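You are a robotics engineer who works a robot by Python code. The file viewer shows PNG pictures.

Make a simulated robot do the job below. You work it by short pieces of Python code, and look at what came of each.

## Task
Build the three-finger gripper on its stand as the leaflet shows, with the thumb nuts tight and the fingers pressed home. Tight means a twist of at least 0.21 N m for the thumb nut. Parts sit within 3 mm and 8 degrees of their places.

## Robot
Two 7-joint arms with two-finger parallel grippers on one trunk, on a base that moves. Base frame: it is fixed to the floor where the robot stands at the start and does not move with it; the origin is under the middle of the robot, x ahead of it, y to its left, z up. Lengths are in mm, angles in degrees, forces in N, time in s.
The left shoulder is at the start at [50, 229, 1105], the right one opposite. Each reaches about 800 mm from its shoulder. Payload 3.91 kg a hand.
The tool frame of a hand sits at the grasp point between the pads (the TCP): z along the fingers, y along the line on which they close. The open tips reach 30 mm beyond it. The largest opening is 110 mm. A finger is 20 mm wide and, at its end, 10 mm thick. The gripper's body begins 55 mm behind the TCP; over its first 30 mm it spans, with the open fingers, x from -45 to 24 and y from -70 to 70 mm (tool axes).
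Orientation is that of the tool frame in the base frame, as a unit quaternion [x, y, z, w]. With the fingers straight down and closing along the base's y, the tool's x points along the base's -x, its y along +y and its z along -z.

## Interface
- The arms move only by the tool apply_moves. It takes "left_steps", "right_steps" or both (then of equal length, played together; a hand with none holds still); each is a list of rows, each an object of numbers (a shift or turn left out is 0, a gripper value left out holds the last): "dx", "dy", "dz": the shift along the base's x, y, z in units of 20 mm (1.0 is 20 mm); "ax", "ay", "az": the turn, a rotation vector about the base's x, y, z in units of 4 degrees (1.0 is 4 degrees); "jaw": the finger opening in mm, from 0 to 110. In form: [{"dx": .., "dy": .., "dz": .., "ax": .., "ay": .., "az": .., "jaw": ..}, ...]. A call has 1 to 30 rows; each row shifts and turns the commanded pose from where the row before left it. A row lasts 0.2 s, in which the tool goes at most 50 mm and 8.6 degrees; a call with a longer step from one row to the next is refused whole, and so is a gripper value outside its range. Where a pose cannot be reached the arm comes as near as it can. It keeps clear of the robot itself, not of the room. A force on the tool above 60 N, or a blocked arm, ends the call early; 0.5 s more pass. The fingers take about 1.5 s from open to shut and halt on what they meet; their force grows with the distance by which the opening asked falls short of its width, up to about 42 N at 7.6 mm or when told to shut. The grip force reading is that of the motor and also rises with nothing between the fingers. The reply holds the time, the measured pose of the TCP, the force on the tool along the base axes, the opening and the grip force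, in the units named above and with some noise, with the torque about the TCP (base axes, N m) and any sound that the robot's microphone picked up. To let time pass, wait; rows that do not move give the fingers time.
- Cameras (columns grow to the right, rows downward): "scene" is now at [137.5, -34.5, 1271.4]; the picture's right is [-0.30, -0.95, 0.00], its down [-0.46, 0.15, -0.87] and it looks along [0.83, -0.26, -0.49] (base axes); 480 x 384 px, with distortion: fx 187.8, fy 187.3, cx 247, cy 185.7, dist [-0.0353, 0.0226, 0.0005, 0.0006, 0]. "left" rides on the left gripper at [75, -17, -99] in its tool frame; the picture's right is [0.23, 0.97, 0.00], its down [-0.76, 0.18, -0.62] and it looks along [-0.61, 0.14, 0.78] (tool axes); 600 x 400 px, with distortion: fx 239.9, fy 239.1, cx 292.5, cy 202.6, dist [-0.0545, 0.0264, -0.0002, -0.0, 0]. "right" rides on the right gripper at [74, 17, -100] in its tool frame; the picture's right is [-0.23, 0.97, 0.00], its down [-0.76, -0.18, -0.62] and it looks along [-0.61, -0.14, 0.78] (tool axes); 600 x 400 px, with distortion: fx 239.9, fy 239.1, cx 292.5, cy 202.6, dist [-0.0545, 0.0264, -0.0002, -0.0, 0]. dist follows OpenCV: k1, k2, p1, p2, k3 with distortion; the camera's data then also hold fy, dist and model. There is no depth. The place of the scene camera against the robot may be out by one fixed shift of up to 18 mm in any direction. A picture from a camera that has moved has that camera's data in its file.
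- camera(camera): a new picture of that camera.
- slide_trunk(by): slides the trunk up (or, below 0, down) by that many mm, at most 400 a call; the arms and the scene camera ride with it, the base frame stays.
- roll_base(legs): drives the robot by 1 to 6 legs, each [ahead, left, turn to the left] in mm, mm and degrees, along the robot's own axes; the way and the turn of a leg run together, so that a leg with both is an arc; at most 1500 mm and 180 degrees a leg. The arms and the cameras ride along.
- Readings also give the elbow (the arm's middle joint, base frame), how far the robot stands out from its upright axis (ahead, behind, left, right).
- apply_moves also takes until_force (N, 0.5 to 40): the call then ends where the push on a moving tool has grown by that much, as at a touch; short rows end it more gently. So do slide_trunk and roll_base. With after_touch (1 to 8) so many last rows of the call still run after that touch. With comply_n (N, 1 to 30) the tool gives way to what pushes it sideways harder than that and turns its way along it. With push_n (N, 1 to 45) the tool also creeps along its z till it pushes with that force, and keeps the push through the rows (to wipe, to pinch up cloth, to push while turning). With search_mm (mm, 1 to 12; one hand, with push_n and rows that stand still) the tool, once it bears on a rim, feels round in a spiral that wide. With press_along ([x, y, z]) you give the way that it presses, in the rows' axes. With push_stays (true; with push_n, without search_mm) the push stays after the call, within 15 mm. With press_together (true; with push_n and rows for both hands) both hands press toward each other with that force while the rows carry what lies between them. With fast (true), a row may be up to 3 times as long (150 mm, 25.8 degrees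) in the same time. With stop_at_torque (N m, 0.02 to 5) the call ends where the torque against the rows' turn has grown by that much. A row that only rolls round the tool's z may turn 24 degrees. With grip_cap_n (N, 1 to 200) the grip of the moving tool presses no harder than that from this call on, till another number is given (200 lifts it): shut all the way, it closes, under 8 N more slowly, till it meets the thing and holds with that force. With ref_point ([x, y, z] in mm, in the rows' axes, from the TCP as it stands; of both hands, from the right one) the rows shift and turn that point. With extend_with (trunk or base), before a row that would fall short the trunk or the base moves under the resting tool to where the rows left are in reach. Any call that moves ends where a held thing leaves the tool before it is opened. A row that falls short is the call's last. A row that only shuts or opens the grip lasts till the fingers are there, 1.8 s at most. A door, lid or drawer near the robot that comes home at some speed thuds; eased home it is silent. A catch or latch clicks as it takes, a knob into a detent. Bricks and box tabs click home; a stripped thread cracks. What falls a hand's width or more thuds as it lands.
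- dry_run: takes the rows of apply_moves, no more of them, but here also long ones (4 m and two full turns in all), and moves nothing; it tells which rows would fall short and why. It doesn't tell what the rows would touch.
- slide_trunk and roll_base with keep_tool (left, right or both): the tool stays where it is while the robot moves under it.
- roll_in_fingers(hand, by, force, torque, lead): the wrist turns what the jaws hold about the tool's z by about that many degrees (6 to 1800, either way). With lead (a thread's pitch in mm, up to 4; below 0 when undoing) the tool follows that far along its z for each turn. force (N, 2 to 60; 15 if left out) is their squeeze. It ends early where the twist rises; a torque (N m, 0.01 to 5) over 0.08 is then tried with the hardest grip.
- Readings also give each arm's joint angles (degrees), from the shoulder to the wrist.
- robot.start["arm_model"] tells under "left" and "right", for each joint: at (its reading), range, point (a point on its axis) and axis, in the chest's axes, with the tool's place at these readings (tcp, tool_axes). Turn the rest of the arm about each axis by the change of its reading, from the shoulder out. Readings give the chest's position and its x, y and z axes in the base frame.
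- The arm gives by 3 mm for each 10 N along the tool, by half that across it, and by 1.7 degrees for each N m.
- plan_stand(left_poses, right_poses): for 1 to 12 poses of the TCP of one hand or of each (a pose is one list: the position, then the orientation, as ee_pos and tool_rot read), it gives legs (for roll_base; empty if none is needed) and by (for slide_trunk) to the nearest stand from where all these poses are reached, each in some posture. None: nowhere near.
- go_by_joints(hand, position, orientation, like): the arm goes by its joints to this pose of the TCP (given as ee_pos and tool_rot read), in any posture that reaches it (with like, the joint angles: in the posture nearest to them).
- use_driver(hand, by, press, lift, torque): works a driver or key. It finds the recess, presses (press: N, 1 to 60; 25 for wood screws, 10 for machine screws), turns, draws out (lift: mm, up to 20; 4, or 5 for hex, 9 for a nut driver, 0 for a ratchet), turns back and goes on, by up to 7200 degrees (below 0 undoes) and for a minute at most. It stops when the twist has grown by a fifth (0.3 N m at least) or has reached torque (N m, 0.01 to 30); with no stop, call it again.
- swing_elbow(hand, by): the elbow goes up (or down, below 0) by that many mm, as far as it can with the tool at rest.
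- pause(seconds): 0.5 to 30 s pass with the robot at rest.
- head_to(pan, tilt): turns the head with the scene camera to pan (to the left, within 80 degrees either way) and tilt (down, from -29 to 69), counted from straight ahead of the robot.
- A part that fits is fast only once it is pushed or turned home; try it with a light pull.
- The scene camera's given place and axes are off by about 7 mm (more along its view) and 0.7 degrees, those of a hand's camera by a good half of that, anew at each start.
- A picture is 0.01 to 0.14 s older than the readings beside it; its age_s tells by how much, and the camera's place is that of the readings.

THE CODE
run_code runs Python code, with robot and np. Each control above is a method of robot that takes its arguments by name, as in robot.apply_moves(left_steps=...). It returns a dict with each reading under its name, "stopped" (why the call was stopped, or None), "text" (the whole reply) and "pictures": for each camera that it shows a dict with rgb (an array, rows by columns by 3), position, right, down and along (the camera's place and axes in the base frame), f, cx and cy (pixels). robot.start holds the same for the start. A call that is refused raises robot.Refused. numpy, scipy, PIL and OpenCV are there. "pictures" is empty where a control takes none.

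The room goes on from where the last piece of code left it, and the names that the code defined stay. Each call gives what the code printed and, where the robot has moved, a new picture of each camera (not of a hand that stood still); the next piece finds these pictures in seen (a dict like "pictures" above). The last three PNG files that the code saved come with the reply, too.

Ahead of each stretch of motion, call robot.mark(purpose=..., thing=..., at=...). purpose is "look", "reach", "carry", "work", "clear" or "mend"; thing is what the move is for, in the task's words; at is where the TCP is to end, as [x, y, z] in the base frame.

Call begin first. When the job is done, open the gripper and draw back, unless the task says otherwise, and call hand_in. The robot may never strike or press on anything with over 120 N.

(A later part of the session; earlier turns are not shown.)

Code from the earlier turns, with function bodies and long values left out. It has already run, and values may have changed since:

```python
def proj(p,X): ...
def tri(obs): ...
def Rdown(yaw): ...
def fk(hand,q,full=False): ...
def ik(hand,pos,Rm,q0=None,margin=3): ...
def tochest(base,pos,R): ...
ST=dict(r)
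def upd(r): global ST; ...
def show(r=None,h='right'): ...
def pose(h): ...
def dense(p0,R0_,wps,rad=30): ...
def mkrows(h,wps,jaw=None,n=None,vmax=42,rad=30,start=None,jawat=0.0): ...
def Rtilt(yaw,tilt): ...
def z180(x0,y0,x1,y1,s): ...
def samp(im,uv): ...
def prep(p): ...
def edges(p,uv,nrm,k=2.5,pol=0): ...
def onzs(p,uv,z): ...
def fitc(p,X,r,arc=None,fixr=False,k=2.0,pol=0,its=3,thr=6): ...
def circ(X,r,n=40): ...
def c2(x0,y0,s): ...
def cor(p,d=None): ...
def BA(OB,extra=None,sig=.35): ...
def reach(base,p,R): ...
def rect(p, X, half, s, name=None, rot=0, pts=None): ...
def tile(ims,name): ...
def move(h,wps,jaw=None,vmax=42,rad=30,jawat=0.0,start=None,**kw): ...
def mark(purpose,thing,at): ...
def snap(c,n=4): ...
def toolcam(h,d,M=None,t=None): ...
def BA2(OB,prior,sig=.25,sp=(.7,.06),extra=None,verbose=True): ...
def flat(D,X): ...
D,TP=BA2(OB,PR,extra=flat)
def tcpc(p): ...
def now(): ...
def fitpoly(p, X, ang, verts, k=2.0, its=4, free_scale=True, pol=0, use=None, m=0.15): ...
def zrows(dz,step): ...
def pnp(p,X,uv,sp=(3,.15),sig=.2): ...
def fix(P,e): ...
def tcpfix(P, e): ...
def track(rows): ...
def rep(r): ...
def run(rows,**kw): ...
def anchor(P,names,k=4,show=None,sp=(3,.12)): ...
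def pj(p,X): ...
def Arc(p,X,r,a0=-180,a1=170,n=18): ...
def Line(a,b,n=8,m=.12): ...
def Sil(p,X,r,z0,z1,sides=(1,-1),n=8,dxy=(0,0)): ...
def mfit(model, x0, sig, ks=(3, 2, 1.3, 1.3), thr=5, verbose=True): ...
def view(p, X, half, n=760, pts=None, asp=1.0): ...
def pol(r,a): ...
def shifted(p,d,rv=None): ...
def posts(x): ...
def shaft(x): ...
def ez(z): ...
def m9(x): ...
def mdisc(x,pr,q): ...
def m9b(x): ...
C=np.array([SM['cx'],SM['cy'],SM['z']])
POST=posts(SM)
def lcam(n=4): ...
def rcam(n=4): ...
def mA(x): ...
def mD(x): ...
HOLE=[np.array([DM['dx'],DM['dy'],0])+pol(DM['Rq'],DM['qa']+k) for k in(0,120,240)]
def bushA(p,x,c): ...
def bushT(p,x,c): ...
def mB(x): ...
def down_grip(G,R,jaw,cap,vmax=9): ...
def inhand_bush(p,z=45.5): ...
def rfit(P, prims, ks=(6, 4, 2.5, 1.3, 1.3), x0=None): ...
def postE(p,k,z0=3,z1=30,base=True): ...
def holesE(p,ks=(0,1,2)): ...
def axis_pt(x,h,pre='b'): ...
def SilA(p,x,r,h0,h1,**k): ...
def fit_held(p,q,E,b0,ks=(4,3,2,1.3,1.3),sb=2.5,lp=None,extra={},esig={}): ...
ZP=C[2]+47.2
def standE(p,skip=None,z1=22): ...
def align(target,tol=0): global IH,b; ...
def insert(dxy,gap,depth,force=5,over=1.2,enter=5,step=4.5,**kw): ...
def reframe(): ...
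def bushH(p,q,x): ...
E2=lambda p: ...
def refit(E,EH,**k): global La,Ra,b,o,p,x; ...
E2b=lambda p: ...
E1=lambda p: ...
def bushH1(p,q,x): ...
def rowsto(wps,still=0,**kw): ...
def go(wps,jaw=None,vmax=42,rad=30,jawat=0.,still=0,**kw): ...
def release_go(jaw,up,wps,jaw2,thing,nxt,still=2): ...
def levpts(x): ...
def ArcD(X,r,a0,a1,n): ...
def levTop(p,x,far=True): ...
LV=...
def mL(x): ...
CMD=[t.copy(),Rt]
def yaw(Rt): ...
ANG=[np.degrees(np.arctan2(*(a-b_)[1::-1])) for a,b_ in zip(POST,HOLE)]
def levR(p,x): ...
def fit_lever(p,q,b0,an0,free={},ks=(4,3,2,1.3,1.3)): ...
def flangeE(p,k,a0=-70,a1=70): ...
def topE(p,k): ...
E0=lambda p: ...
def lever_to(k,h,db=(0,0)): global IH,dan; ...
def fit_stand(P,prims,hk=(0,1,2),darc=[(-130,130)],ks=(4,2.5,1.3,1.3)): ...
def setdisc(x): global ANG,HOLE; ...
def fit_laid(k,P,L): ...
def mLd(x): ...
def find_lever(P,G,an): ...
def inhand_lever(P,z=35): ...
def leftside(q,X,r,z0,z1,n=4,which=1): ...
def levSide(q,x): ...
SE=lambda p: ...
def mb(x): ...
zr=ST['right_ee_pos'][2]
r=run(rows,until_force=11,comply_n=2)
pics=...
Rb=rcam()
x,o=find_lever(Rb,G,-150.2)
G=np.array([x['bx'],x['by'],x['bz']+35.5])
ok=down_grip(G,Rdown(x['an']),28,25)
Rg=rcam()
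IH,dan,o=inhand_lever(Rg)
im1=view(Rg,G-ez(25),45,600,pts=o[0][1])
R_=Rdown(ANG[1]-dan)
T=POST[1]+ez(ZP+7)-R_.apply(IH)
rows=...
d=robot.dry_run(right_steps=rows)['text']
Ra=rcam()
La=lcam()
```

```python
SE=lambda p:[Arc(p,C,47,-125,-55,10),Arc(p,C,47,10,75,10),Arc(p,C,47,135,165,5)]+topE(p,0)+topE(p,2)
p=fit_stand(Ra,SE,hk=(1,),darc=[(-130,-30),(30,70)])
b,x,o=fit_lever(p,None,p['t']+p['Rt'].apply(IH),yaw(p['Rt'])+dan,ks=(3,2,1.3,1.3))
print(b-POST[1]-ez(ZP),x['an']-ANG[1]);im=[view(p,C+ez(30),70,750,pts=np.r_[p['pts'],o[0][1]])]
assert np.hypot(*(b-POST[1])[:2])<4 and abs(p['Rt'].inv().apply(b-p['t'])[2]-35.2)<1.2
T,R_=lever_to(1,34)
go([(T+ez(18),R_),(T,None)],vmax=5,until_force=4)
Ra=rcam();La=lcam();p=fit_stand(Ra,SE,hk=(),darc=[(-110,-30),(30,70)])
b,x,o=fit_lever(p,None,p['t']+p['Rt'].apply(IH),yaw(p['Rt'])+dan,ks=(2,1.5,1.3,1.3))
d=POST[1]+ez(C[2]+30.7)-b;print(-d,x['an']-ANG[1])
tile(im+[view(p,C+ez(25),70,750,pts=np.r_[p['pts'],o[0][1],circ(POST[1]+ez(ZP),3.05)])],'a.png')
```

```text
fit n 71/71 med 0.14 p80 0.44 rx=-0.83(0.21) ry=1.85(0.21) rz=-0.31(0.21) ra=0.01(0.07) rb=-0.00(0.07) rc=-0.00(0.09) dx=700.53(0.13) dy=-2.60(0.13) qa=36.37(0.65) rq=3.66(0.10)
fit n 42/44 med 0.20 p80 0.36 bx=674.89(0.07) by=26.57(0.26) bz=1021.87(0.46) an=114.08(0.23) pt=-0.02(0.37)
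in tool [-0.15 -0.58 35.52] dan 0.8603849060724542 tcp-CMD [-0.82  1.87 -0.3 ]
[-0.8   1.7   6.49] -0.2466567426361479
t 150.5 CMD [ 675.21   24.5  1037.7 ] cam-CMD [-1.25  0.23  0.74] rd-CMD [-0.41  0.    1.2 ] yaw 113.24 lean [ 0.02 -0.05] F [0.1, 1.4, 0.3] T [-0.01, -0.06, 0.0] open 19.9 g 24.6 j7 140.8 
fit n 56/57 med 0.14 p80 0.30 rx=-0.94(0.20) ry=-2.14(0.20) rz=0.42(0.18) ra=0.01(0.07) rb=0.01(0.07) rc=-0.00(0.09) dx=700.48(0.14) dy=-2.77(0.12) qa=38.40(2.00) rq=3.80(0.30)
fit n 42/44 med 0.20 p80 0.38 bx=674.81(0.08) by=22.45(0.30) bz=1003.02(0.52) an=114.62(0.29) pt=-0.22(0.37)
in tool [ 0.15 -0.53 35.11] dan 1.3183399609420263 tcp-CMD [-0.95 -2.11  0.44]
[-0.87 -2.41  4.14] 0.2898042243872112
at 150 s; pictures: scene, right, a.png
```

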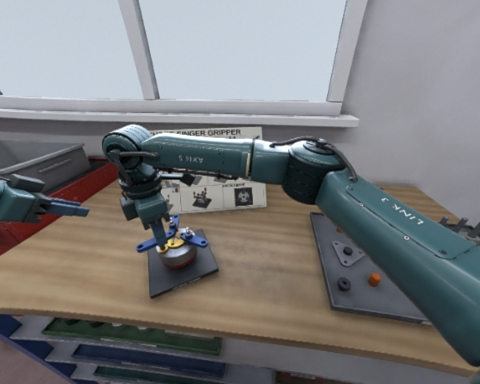

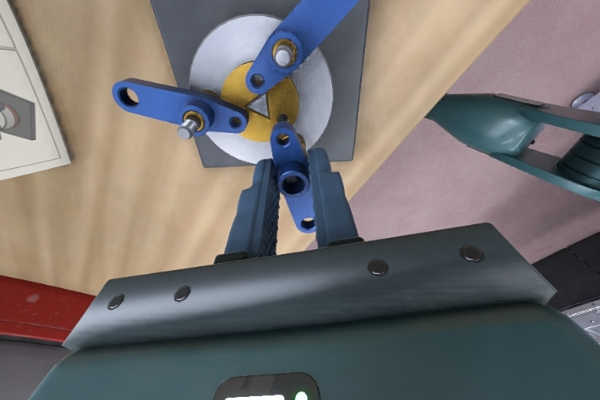

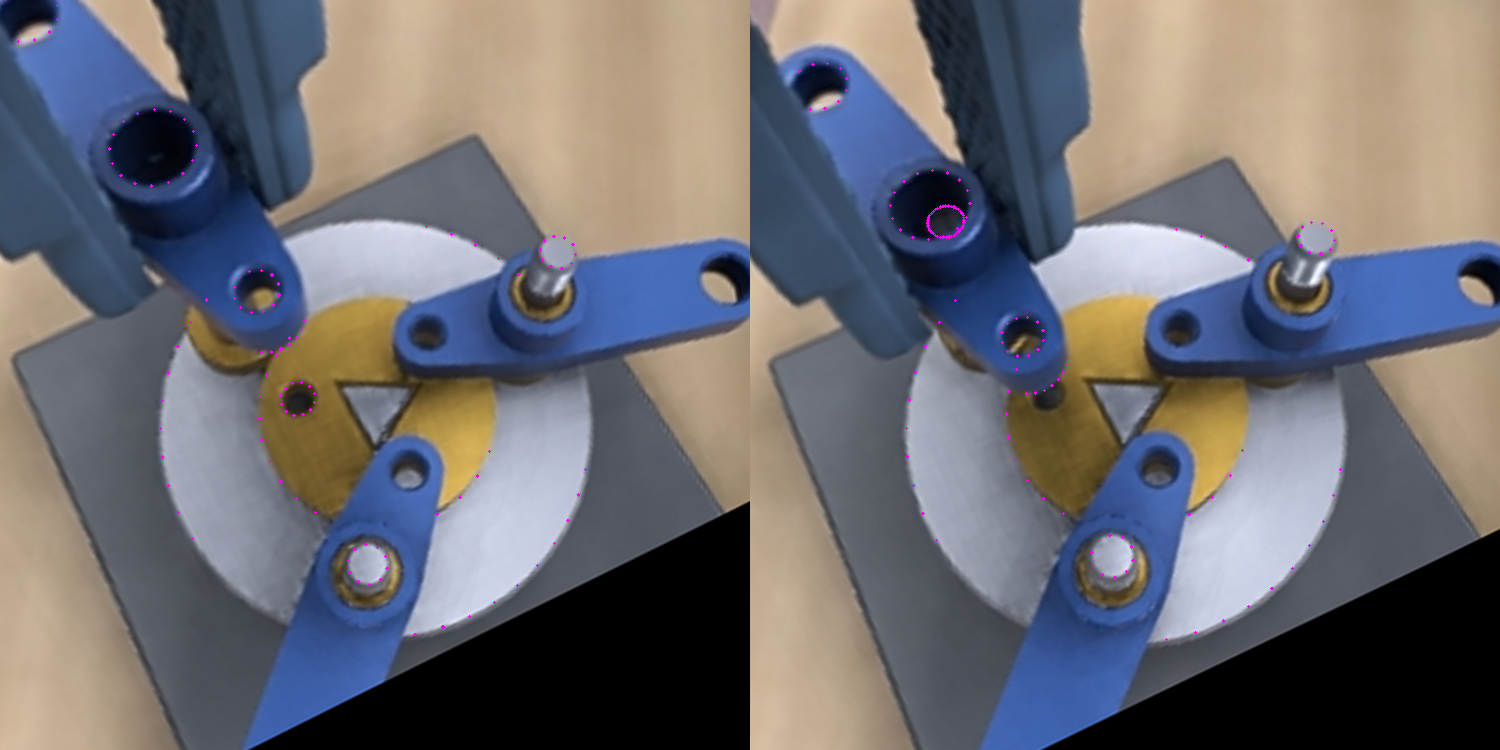

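```python
lever_to(1,8)
run([dict(dx=d[0]*.9/40,dy=d[1]*.85/40,dz=-1/20)]*2,until_force=5)
Ra=rcam();La=lcam();p=fit_stand(Ra,SE,hk=(),darc=[(-110,-30),(30,70)])
b,x,o=fit_lever(p,None,p['t']+p['Rt'].apply(IH),yaw(p['Rt'])+dan,ks=(2,1.5,1.3,1.3))
d=POST[1]+ez(C[2]+30.7)-b;print(-d,x['an']-ANG[1]);im=[view(p,POST[1]+ez(1010),35,600,pts=np.r_[o[0][1],circ(POST[1]+ez(ZP),3.05)])]
def slide(dxy,gap,depth,force=11,enter=4.4,over=.8,step=3.6):
    rows=[dict(dx=dxy[0]/20,dy=dxy[1]/20,dz=-max(gap-1,.6)/20)];rest=gap+depth-max(gap-1,.6)
    rows+=zrows(-(1+enter),1.15);rest-=1+enter
    if rest>4.5: rows+=zrows(-(rest-3),step);rest=3
    if rest+over>0: rows+=zrows(-(rest+over),1.3)
    zr=ST['right_ee_pos'][2];r=run(rows,until_force=force,comply_n=2);print('went down',round(zr-r['right_ee_pos'][2],1),'of',round(gap+depth,1));return r
if np.hypot(*d[:2])<1.2:
    lever_to(1,8);r=slide(d[:2]*.6,-d[2],22.4);Ra=rcam();La=lcam()
    im+=[view(Ra,POST[1]+ez(990),40,600),view(La,POST[1]+ez(990),35,600)]
tile(im,'a.png')
```

```text
t 151.1 CMD [ 675.05   24.44 1036.13] cam-CMD [-1.28  0.01 -0.16] rd-CMD [-0.65  0.56 -0.43] yaw 113.20 lean [-0.06 -0.27] F [0.5, 0.1, 0.2] T [0.02, -0.02, -0.02] open 19.9 g 24.5 j7 140.7 
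fit n 55/57 med 0.13 p80 0.30 rx=-0.52(0.22) ry=-1.95(0.28) rz=-0.12(0.18) ra=0.10(0.10) rb=-0.04(0.08) rc=-0.02(0.09) dx=700.55(0.13) dy=-2.78(0.12) qa=38.40(2.00) rq=3.80(0.30)
fit n 41/44 med 0.21 p80 0.44 bx=675.16(0.08) by=22.72(0.29) bz=1000.94(0.53) an=114.39(0.32) pt=-0.28(0.39)
in tool [ 0.11 -0.54 35.19] dan 1.179459869949369 tcp-CMD [-0.43 -1.77 -0.  ]
[-0.53 -2.14  2.06] 0.05861788056773776
at 151 s; pictures: scene, a.png
```

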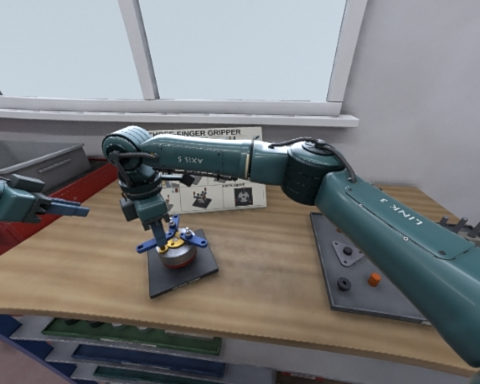

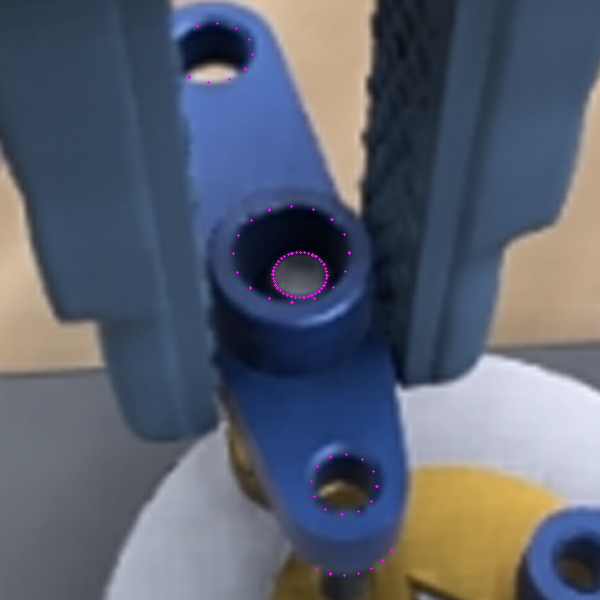

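```python
lever_to(1,8)
run([dict(dx=d[0]/40,dy=d[1]*.9/40)]*2,until_force=5)
Ra=rcam();La=lcam();p=fit_stand(Ra,SE,hk=(),darc=[(-110,-30),(30,70)])
b,x,o=fit_lever(p,None,p['t']+p['Rt'].apply(IH),yaw(p['Rt'])+dan,ks=(2,1.5,1.3,1.3))
d=POST[1]+ez(C[2]+30.7)-b;print(-d,x['an']-ANG[1]);im=[view(p,POST[1]+ez(1010),35,600,pts=np.r_[o[0][1],circ(POST[1]+ez(ZP),3.05)])]
if np.hypot(*d[:2])<1.2:
    lever_to(1,8);r=slide(d[:2]*.6,-d[2],22.4);Ra=rcam();La=lcam()
    im+=[view(Ra,POST[1]+ez(990),40,600),view(La,POST[1]+ez(990),35,600)]
tile(im,'a.png')
```

```text
t 152.0 CMD [ 675.15   24.6  1036.13] cam-CMD [0.56 3.34 0.06] rd-CMD [0.45 4.5  0.67] yaw 113.24 lean [-0.07 -0.1 ] F [0.4, -0.1, -0.2] T [-0.01, -0.04, 0.02] open 19.9 g 24.1 j7 140.3 
fit n 55/57 med 0.13 p80 0.26 rx=0.60(0.18) ry=1.76(0.17) rz=0.15(0.16) ra=0.02(0.07) rb=0.00(0.07) rc=-0.01(0.09) dx=700.60(0.12) dy=-2.55(0.14) qa=38.40(2.00) rq=3.80(0.30)
fit n 42/44 med 0.20 p80 0.49 bx=676.27(0.09) by=26.44(0.28) bz=1001.23(0.51) an=114.40(0.33) pt=-0.31(0.38)
in tool [ 0.13 -0.54 35.08] dan 1.1870491341283582 tcp-CMD [0.62 1.8  0.18]
[0.59 1.58 2.35] 0.07180076442992345
at 152 s; pictures: scene, right, a.png
```

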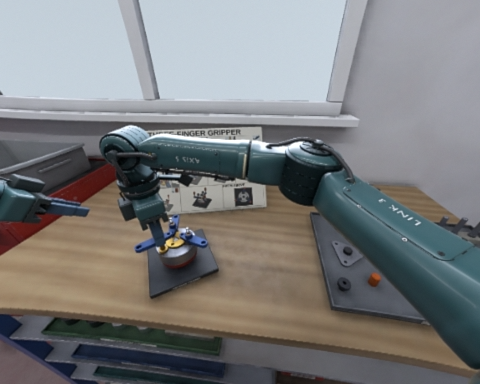

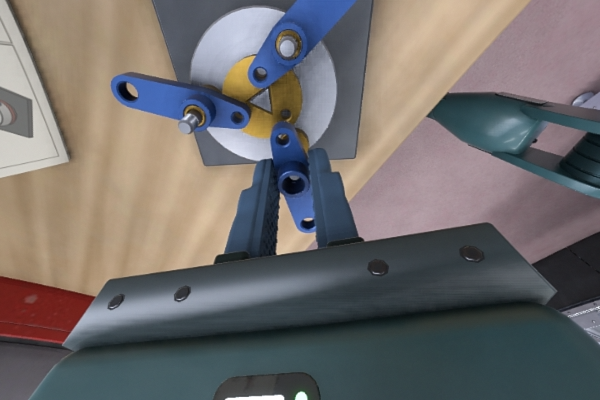

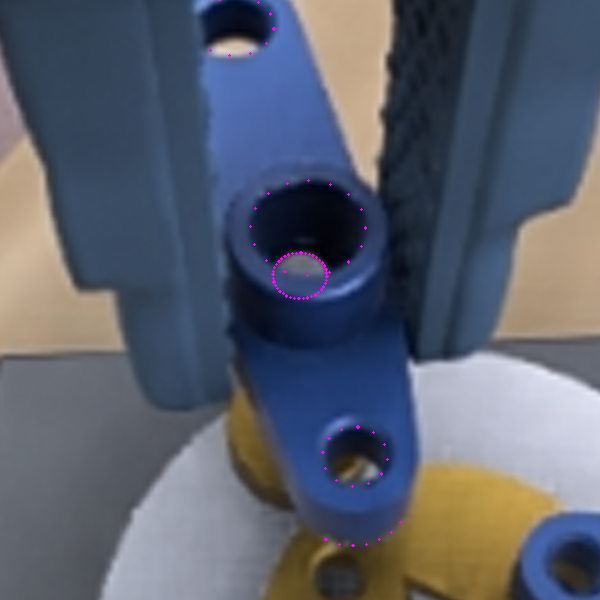

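```python
lever_to(1,8)
run([dict(dx=d[0]/20,dy=d[1]*.9/20,dz=-1/20)],until_force=5)
zr=ST['right_ee_pos'][2]
r=run([dict(dz=0.)]*2,push_n=8,search_mm=2.5);print(zr-r['right_ee_pos'][2])
CMD[0][2]=now()[0][2]-.3
Ra=rcam();La=lcam()
tile([view(Ra,POST[1]+ez(990),40,700),view(La,POST[1]+ez(990),35,700)],'a.png')
```

```text
t 152.5 CMD [ 675.17   24.97 1035.3 ] cam-CMD [-0.85 -0.2   1.23] rd-CMD [-1.27  1.83  1.8 ] yaw 113.29 lean [ 0.1  -0.18] F [-0.3, 0.6, -0.5] T [-0.01, 0.01, -0.02] open 19.9 g 24.9 j7 140.6 
t 159.9 CMD [ 675.17   24.97 1035.3 ] cam-CMD [ -1.86   0.06 -23.41] rd-CMD [ -0.37  -0.57 -21.9 ] yaw 113.04 lean [0.19 1.09] F [1.06, -0.28, 5.88] T [0.06, -0.02, -0.02] open 19.9 g 23.4 j7 141.3 ['the right tool went since the first touch: [0.4, -1.5, -0.3]', 'stopped in row 2 (right hand): it sank and bears again, or is held from two sides; the commanded pose is now the measured one']
23.699999999999932
at 160 s; pictures: scene, right, a.png
```

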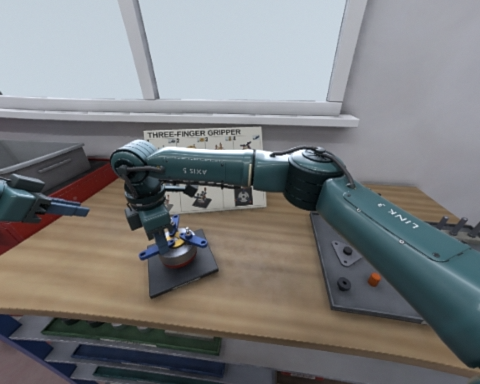

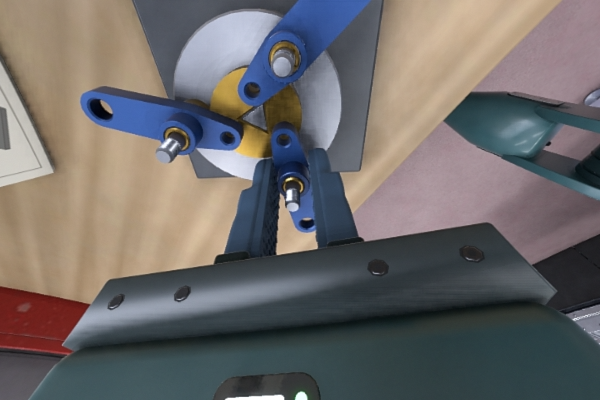

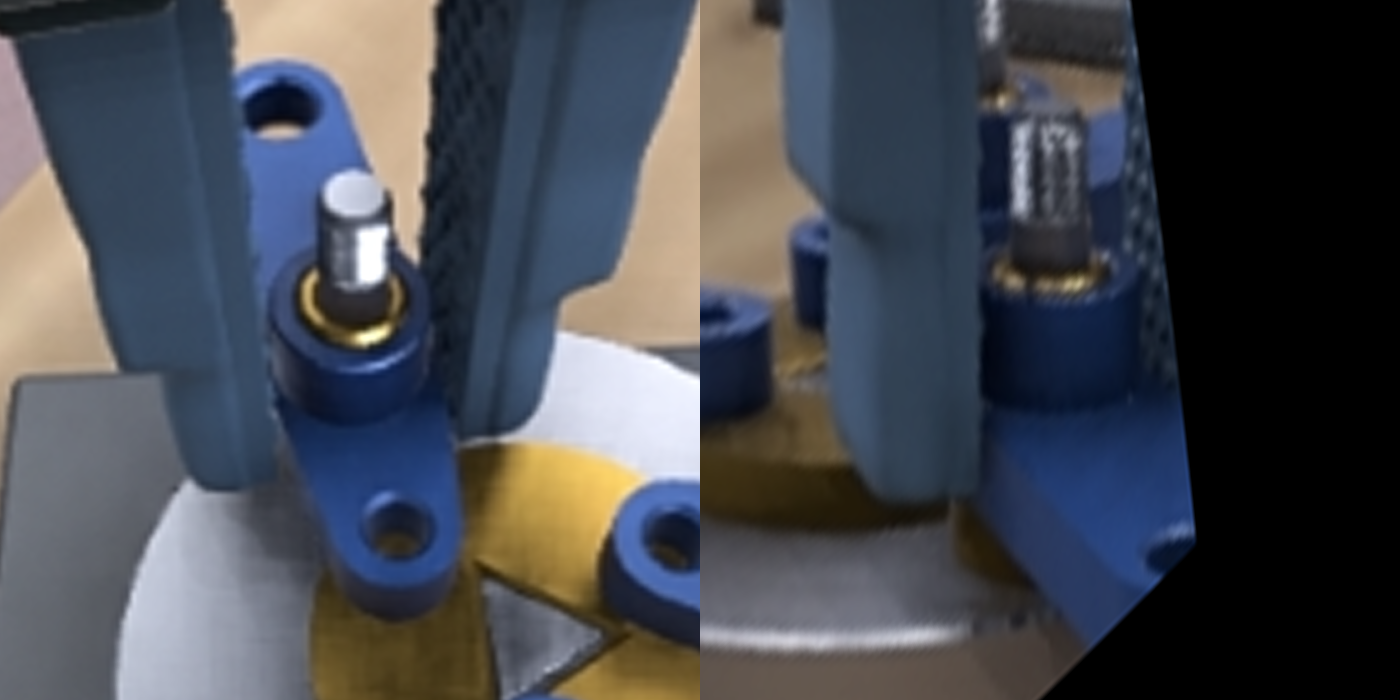

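```python
CMD[0],CMD[1]=now();R_=Rdown(yaw(CMD[1]))
mark('clear','lever',CMD[0]+ez(58))
run([dict(jaw=28)]+rowsto([(CMD[0]+ez(15),None),(CMD[0]+ez(58),R_)],vmax=25,rad=5))
pics=(rcam(),lcam());reframe();CMD[1]=now()[1]
G=TP['pin1']*[1,1,0];mark('reach','pin',G+ez(955))
rows=rowsto([(CMD[0]+[-25,-130,5],Rdown(125)),(G+[0,20,1035],Rdown(160)),(G+ez(1005),None),(G+ez(974),None)],jaw=28,rad=40,still=1)
d=robot.dry_run(right_steps=rows)['text'];assert 'every row' in d,d
run(rows);Rb=rcam()
tile([view(pics[0],C+ez(15),80,600),view(pics[1],C+ez(15),70,600),view(Rb,G+ez(925),40,600)],'a.png')
```

```text
t 161.5 CMD [ 673.31   25.04 1069.89] cam-CMD [ 2.39 -1.3   0.78] rd-CMD [2.29 0.86 0.61] yaw 113.13 lean [-0.09 -0.11] F [0.1, -0.4, 0.2] T [0.01, -0.04, 0.01] open 28.0 g 0.1 j7 139.5 
t 165.5 CMD [ 458.39 -552.5   974.  ] cam-CMD [-3.03 -0.33 -0.71] rd-CMD [-0.99 -0.2   0.1 ] yaw 160.03 lean [ 0.17 -0.16] F [-0.2, -0.5, -0.6] T [0.01, 0.0, -0.01] open 28.0 g 0.1 j7 32.5
at 166 s; pictures: scene, right, a.png
```

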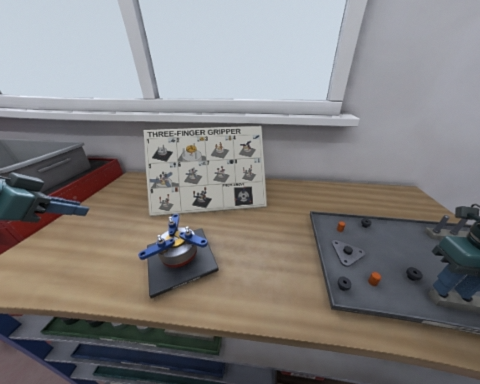

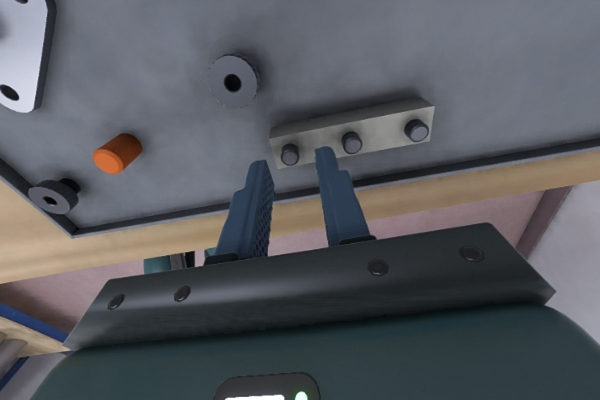

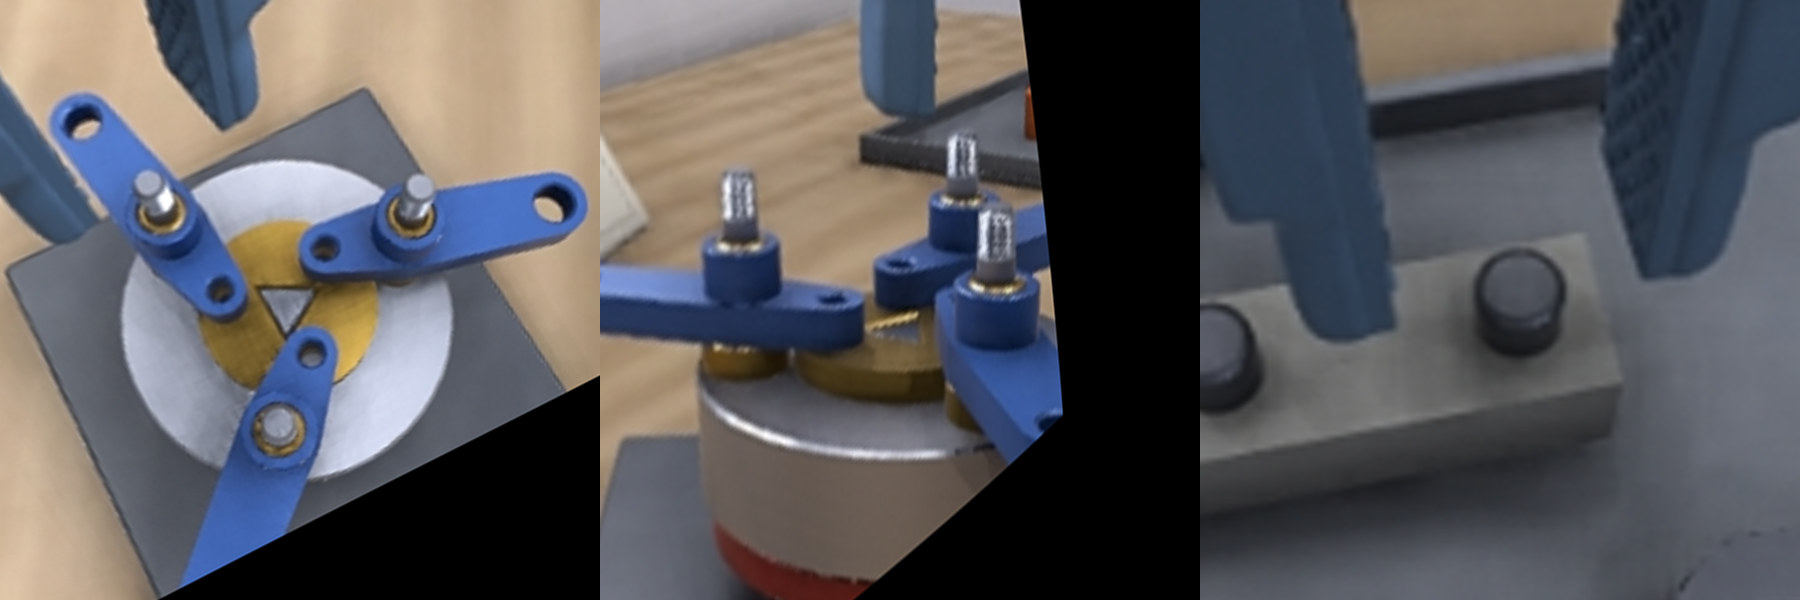

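```python
RLev,LLev=pics
p=fit_stand(RLev,lambda p:[Arc(p,C,47,-125,-55,10),Arc(p,C,47,10,75,10),Arc(p,C,47,135,165,5)]+topE(p,0)+topE(p,2)+topE(p,1),hk=(),darc=[(-130,-30),(30,70)])
LEV=[]
for k in range(3):
    def mLd(x):
        c,s,l=levpts(x);E=[Arc(p,s+ez(x['h1']),x['r1'],n=12,a1=150),Arc(p,c+ez(x['h2']),8.9,-100,100,10)]
        if k!=2:E+=[Arc(p,l+ez(x['h1']),5.3,60,300,10)]
        return [(p,E)]
    x,o=mfit(mLd,dict(LV,bx=POST[k][0],by=POST[k][1],bz=C[2]+8.3,an=ANG[k],pt=0,r1=3.6),dict(bx=.3,by=.3,an=2,r1=.3),ks=(2,1.5,1.3));LEV.append(x);print(k,'hole off disc hole',(levpts(x)[1]-HOLE[k])[:2],x['an']-ANG[k])
def pinE(p,c,x): return [Arc(p,c,x['rh'],100,260,9),Sil(p,c,x['rh'],c[2]-x['hh']+1,c[2]-2,n=3),Arc(p,c-ez(x['hh']),x['rh'],-60,60,7)]
def mP(x): return [(Rb,sum([pinE(Rb,np.array([x['px'],x['py'],x['pz']])+pol(40*k,x['an']),x) for k in range(3)],[]))]
x,o=mfit(mP,dict(px=G[0]+2.5,py=G[1],pz=930.2,an=-110.5,rh=6,hh=9),dict(px=3,py=3,pz=2,an=2,rh=.5,hh=2),ks=(5,3,2,1.3,1.3))
tile([view(Rb,G+ez(925)+pol(40,-110),60,1200,pts=o[0][1],asp=.5)],'a.png');view(p,C+ez(18),35,800,pts=np.concatenate([circ(h+ez(C[2]+17.8),3.6,16) for h in HOLE])).save('b.png')
```

```text
fit n 65/69 med 0.14 p80 0.29 rx=3.62(0.25) ry=-1.96(0.33) rz=-0.57(0.20) ra=0.09(0.10) rb=0.00(0.07) rc=0.05(0.09) dx=700.47(0.15) dy=-2.11(0.20) qa=38.40(2.00) rq=3.80(0.30)
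fit n 32/32 med 0.23 p80 0.73 bx=735.98(0.12) by=6.31(0.09) an=-4.71(0.19) r1=3.93(0.11)
0 hole off disc hole [-0.01 -0.76] 0.5434633503827069
fit n 29/32 med 0.15 p80 0.36 bx=675.75(0.09) by=24.63(0.09) an=112.98(0.21) r1=3.56(0.09)
1 hole off disc hole [-0.49 -0.27] -1.3524997845287174
fit n 21/22 med 0.16 p80 0.39 bx=689.88(0.11) by=-35.99(0.10) an=-126.86(0.40) r1=3.68(0.09)
2 hole off disc hole [-0.03  0.17] 0.35431955856043373
fit n 66/66 med 0.09 p80 0.12 px=461.44(0.11) py=-551.39(0.05) pz=932.01(0.20) an=-110.99(0.07) rh=5.85(0.05) hh=8.63(0.27)
at 166 s; pictures: a.png, b.png
```

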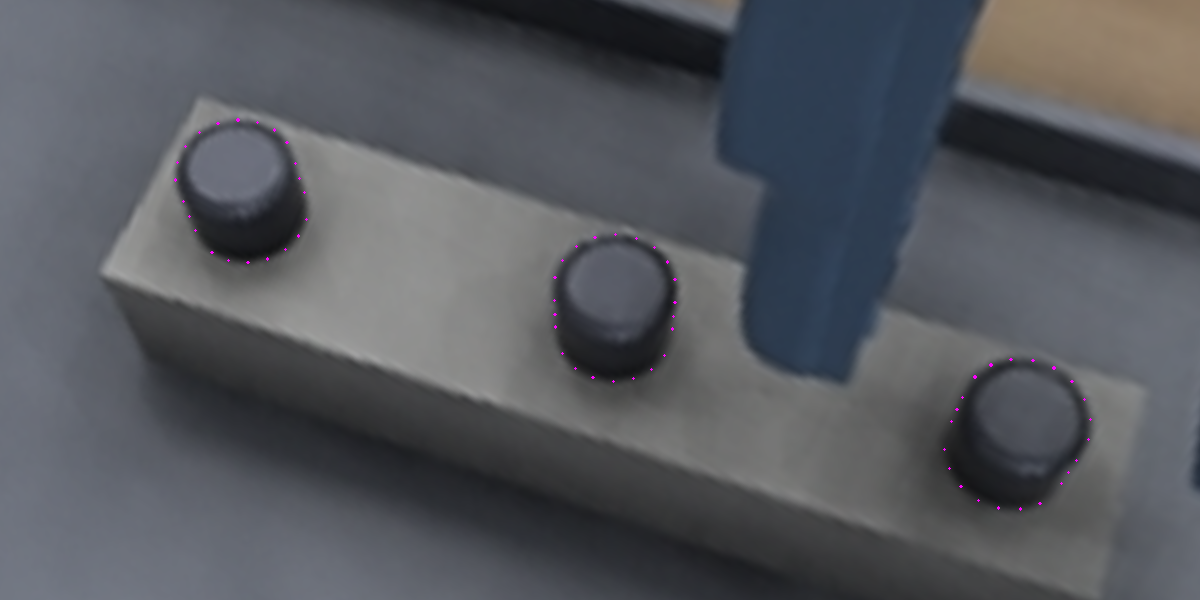

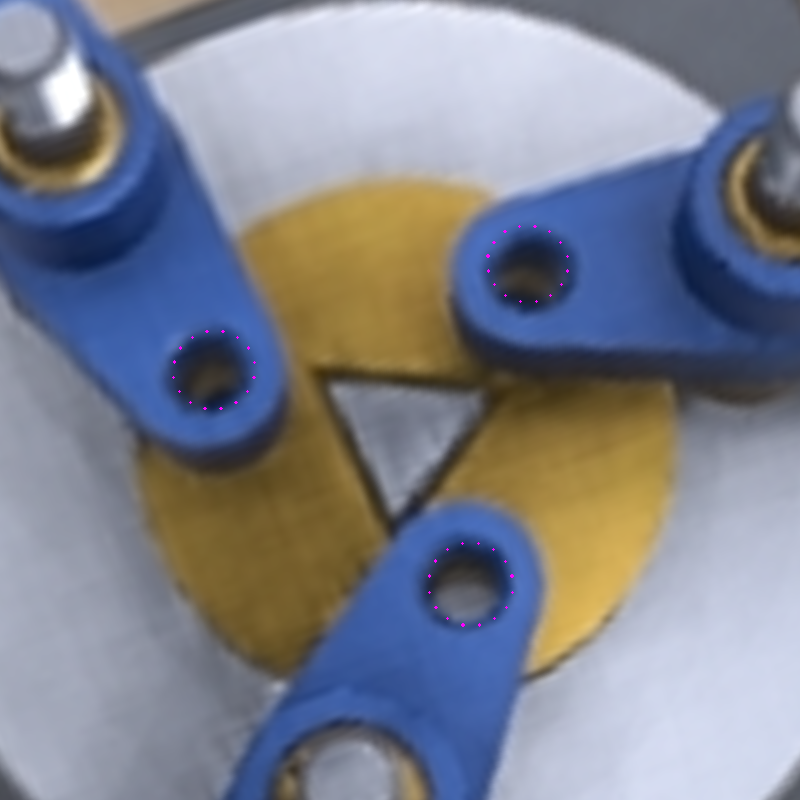

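```python
PIN=dict(rh=5.85,hh=8.63)
CMD[1]=Rb['Rt'];G=np.array([x['px'],x['py'],0])*.75+.25*G+ez(x['pz']+24.3)
ok=down_grip(G,Rdown(160),20,25,vmax=6);assert ok and 9.5<ST['right_opening']<13
Rg=rcam();reframe()
IH=np.array([0,-.4,52.]);R_=Rdown(ANG[1]);T=HOLE[1]+ez(C[2]+18.3+8)-R_.apply(IH);mark('carry','pin',T-ez(25))
run(zrows(-(-24),6),until_force=8)
rows=rowsto([(CMD[0]+[0,0,70],None),(np.array([580,-280,1090.]),Rdown(135)),(T+[-10,-50,48],R_),(T+ez(44),R_),(T,None)],rad=30,still=1)
d=robot.dry_run(right_steps=rows)['text'];print(len(rows),d);assert 'every row' in d
Rg2=rcam();tile([view(Rg,G-ez(30),30,600),view(Rg2,G-ez(10),30,600)],'a.png')
```

```text
t 167.0 CMD [ 460.68 -551.67  956.31] cam-CMD [-2.25 -1.42 -0.58] rd-CMD [-2.08  0.37  0.79] yaw 160.00 lean [ 0.08 -0.1 ] F [-0.1, -0.2, -0.6] T [0.0, 0.0, 0.0] open 19.9 g 0.0 j7 32.9 
t 168.1 CMD [ 460.68 -551.67  956.31] cam-CMD [-1.03 -0.9   0.34] rd-CMD [-0.78 -0.93  0.69] yaw 160.03 lean [ 0.11 -0.18] F [0.01, -0.07, -0.06] T [-0.04, 0.01, -0.02] open 10.6 g 22.2 j7 32.9 
t 169.5 CMD [ 460.27 -553.44  979.92] cam-CMD [-1.33  0.71  0.79] rd-CMD [-1.17  1.44  0.58] yaw 159.96 lean [ 0.08 -0.15] F [-0.1, -0.3, -0.4] T [0.01, -0.01, -0.03] open 10.6 g 22.0 j7 32.7 
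20 every row is in reach
at 169 s; pictures: scene, right, a.png
```

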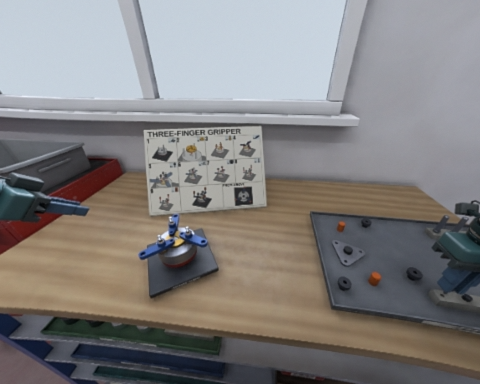

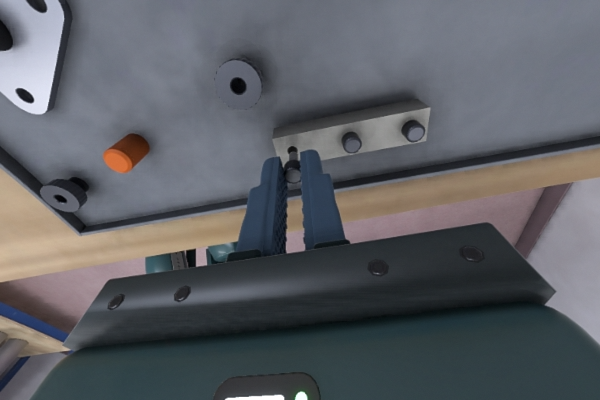

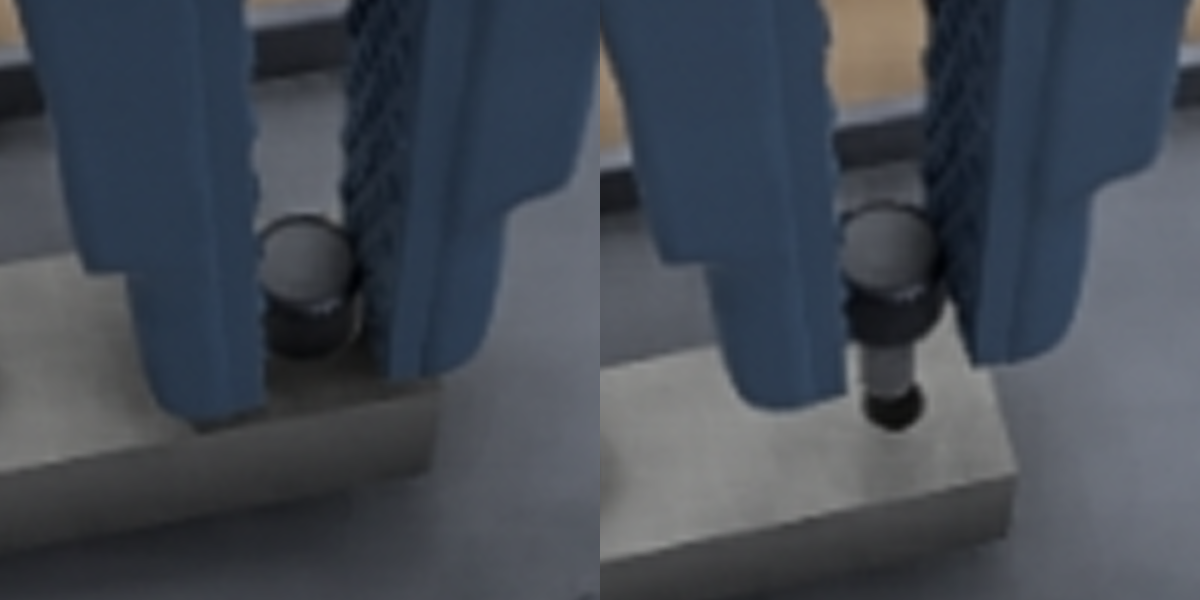

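```python
run(rows);Ra=rcam();La=lcam()
tile([view(Ra,HOLE[1]+ez(1000),35,800),view(La,HOLE[1]+ez(1000),35,800)],'a.png')
```

```text
t 173.8 CMD [ 684.5     4.41 1046.48] cam-CMD [-2.94  3.13  3.11] rd-CMD [-1.4   2.09  3.92] yaw 114.30 lean [-0.06 -0.17] F [-0.8, -0.4, -0.3] T [0.02, 0.0, -0.03] open 10.6 g 21.7 j7 138.0
at 174 s; pictures: scene, right, a.png
```

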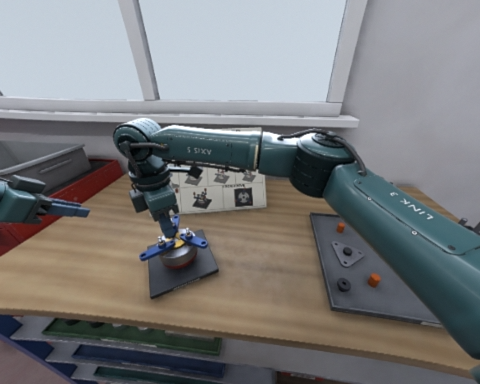

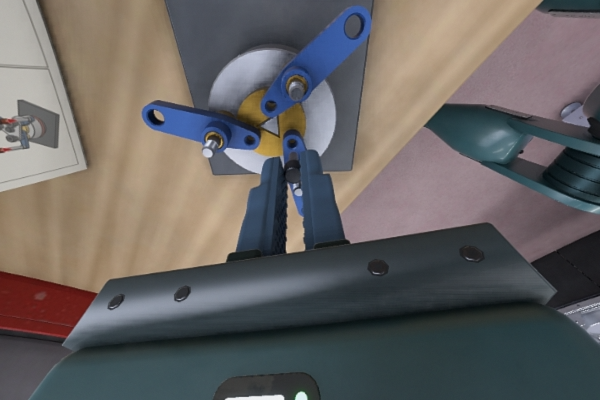

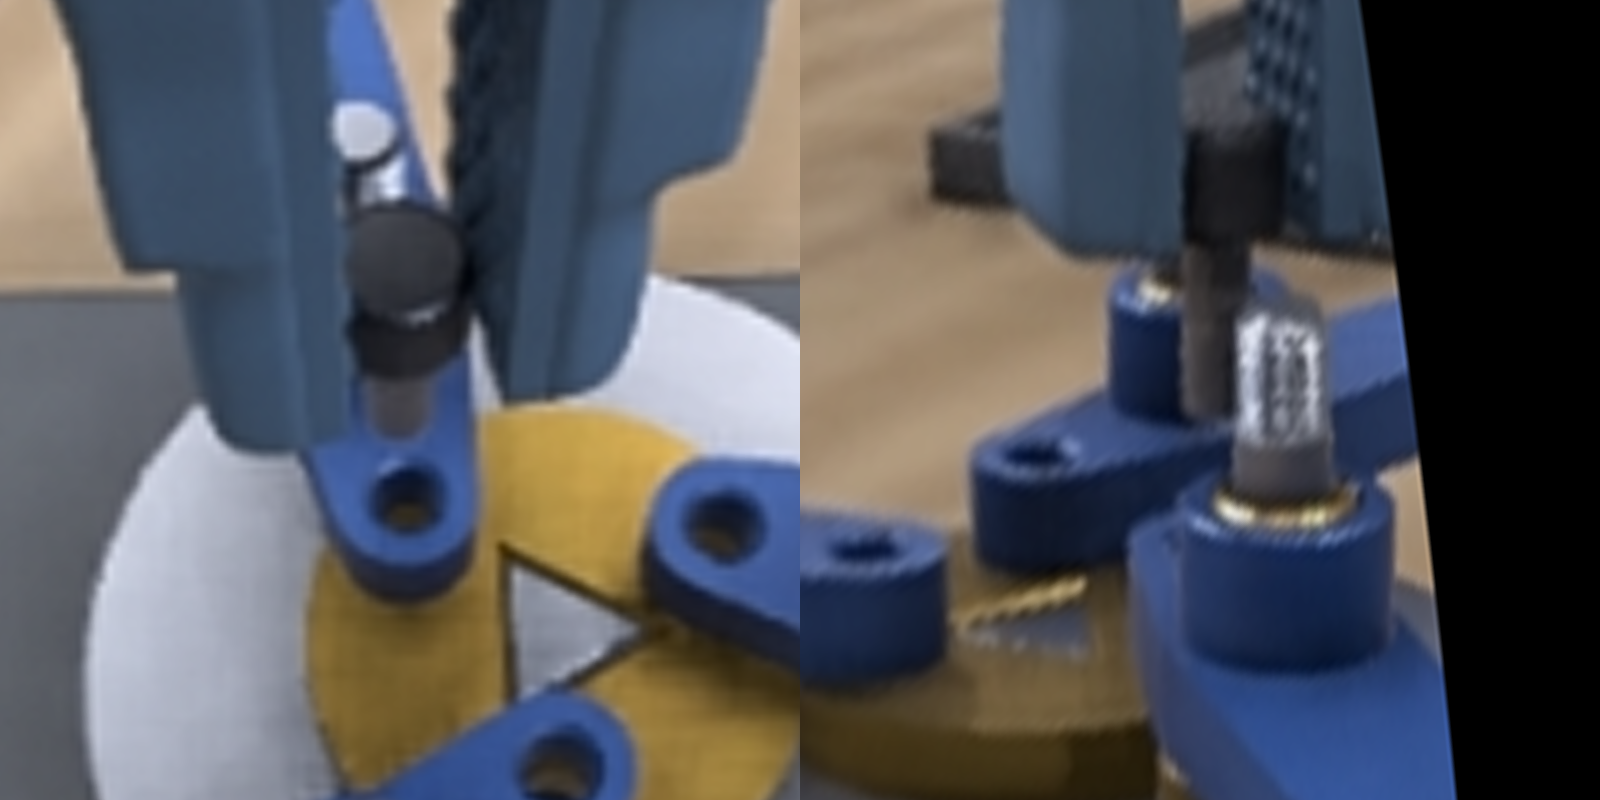

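```python
ZL=C[2]+17.8
LH=[levpts(x_)[1]*[1,1,0] for x_ in LEV];print([h[:2] for h in LH])
def levHoles(p,ks): return [Arc(p,LH[k]+ez(ZL),3.65,n=12,a1=150) for k in ks]
def pinH(p,q,x):
    L=x['Lp']
    return [SilA(p,x,x['rn'],1.5,7,n=4),Arc(p,axis_pt(x,.3),x['rn'],-50,50,6),Arc(p,axis_pt(x,L+.3),5.85,-50,50,7),Arc(p,axis_pt(x,L+9),5.85,135,225,7)],[leftside(q,axis_pt(x,5),x['rn'],x['bz']+2,x['bz']+13,6),Arc(q,axis_pt(x,.3),x['rn'],-50,20,4),Arc(q,axis_pt(x,L+.3),5.85,-30,40,5)]
SE=lambda p:[Arc(p,C,47,-125,-55,10),Arc(p,C,47,-10,60,10)]+topE(p,0)+topE(p,2)+levHoles(p,(0,1,2))
p=rfit(Ra,SE,ks=(4,2.5,1.3,1.3))
b,x,o=fit_held(p,La,pinH,p['t']+p['Rt'].apply([0,-.4,51]),ks=(3,2,1.3,1.3),extra=dict(Lp=16.5,rn=2.9),esig=dict(Lp=1.5,rn=.2))
print(b-LH[1]-ez(ZL+.5))
tile([view(p,HOLE[1]+ez(1000),45,800,pts=np.r_[p['pts'],o[0][1]]),view(La,HOLE[1]+ez(1005),25,800,pts=o[1][1])],'a.png')
```

```text
[array([713.98,   8.12]), array([684.37,   4.3 ]), array([703.12, -18.33])]
fit n 70/76 med 0.19 p80 0.49 rx=-1.51(0.26) ry=0.93(0.43) rz=2.53(0.23) ra=0.30(0.16) rb=0.03(0.08) rc=0.10(0.12)
fit n 38/43 med 0.22 p80 0.42 bx=682.15(0.14) by=7.73(0.19) bz=998.77(0.20) ux=2.68(1.02) uy=-2.36(0.83) lx=-0.00(0.01) lz=0.00(0.01) Lp=17.11(0.28) rn=3.70(0.11)
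in tool [-1.87 -0.18 50.62] tcp-CMD [-1.68  1.39  2.91]
[-2.22  3.43 12.3 ]
at 174 s; pictures: a.png
```

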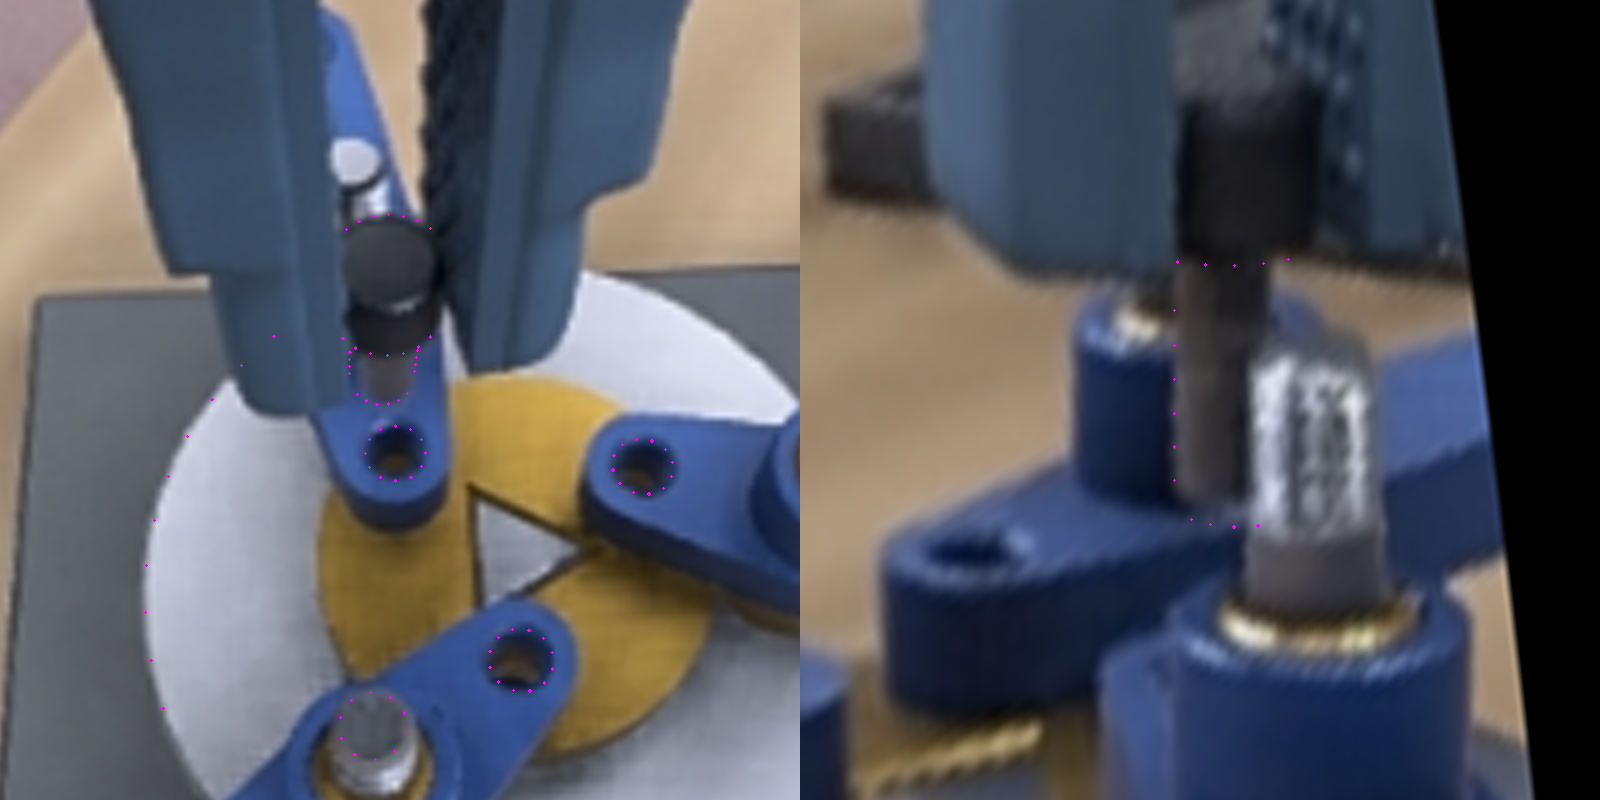

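```python
def fit_held(p,q,E,b0,ks=(4,3,2,1.3,1.3),sb=2.5,lp=None,extra={},esig={},su=.4):
    def m(x):
        q2=shifted(q,[x['lx'],0,x['lz']]);a,b=E(p,q2,x);b=b+(lp(q2) if lp else []);return [(p,a)]+([(q2,b)] if b else [])
    x,o=mfit(m,dict(dict(bx=b0[0],by=b0[1],bz=b0[2],ux=0,uy=0,lx=0,lz=0),**extra),dict(bx=sb,by=sb,bz=sb,ux=su,uy=su,lx=.3 if lp else .01,lz=.2 if lp else .01,**esig),ks=ks)
    b=np.array([x['bx'],x['by'],x['bz']]);print('in tool',p['Rt'].inv().apply(b-p['t']),'tcp-CMD',p['t']-CMD[0]);return b,x,o
def bossE(p,k,a0=-90,a1=90): return [Arc(p,POST[k]+ez(C[2]+30),8.9,a0,a1,8)]
SE=lambda p:[Arc(p,C,47,-115,-45,10),Arc(p,C,47,-10,60,10)]+topE(p,0)+levHoles(p,(0,1,2))
p=rfit(Ra,SE,ks=(4,2.5,1.3,1.3))
b,x,o=fit_held(p,La,pinH,b+[0,-.7,1.3],ks=(1.6,1.3,1.3),extra=dict(Lp=16,rn=2.95),esig=dict(Lp=1),su=.3)
print(b-LH[1]-ez(ZL+.5))
tile([view(p,HOLE[1]+ez(1000),25,800,pts=np.r_[p['pts'],o[0][1]]),view(La,HOLE[1]+ez(1005),25,800,pts=o[1][1])],'a.png')
```

```text
fit n 62/66 med 0.18 p80 0.48 rx=-1.60(0.32) ry=1.68(0.43) rz=2.65(0.22) ra=0.06(0.14) rb=0.03(0.10) rc=0.00(0.10)
fit n 41/43 med 0.27 p80 0.56 bx=682.97(0.12) by=6.83(0.10) bz=999.74(0.15) ux=-0.02(0.28) uy=-0.03(0.26) lx=-0.00(0.01) lz=-0.00(0.01) Lp=16.19(0.20)
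in tool [-0.56 -0.46 49.47] tcp-CMD [-1.65  1.77  2.73]
[-1.39  2.53 13.26]
at 174 s; pictures: a.png
```

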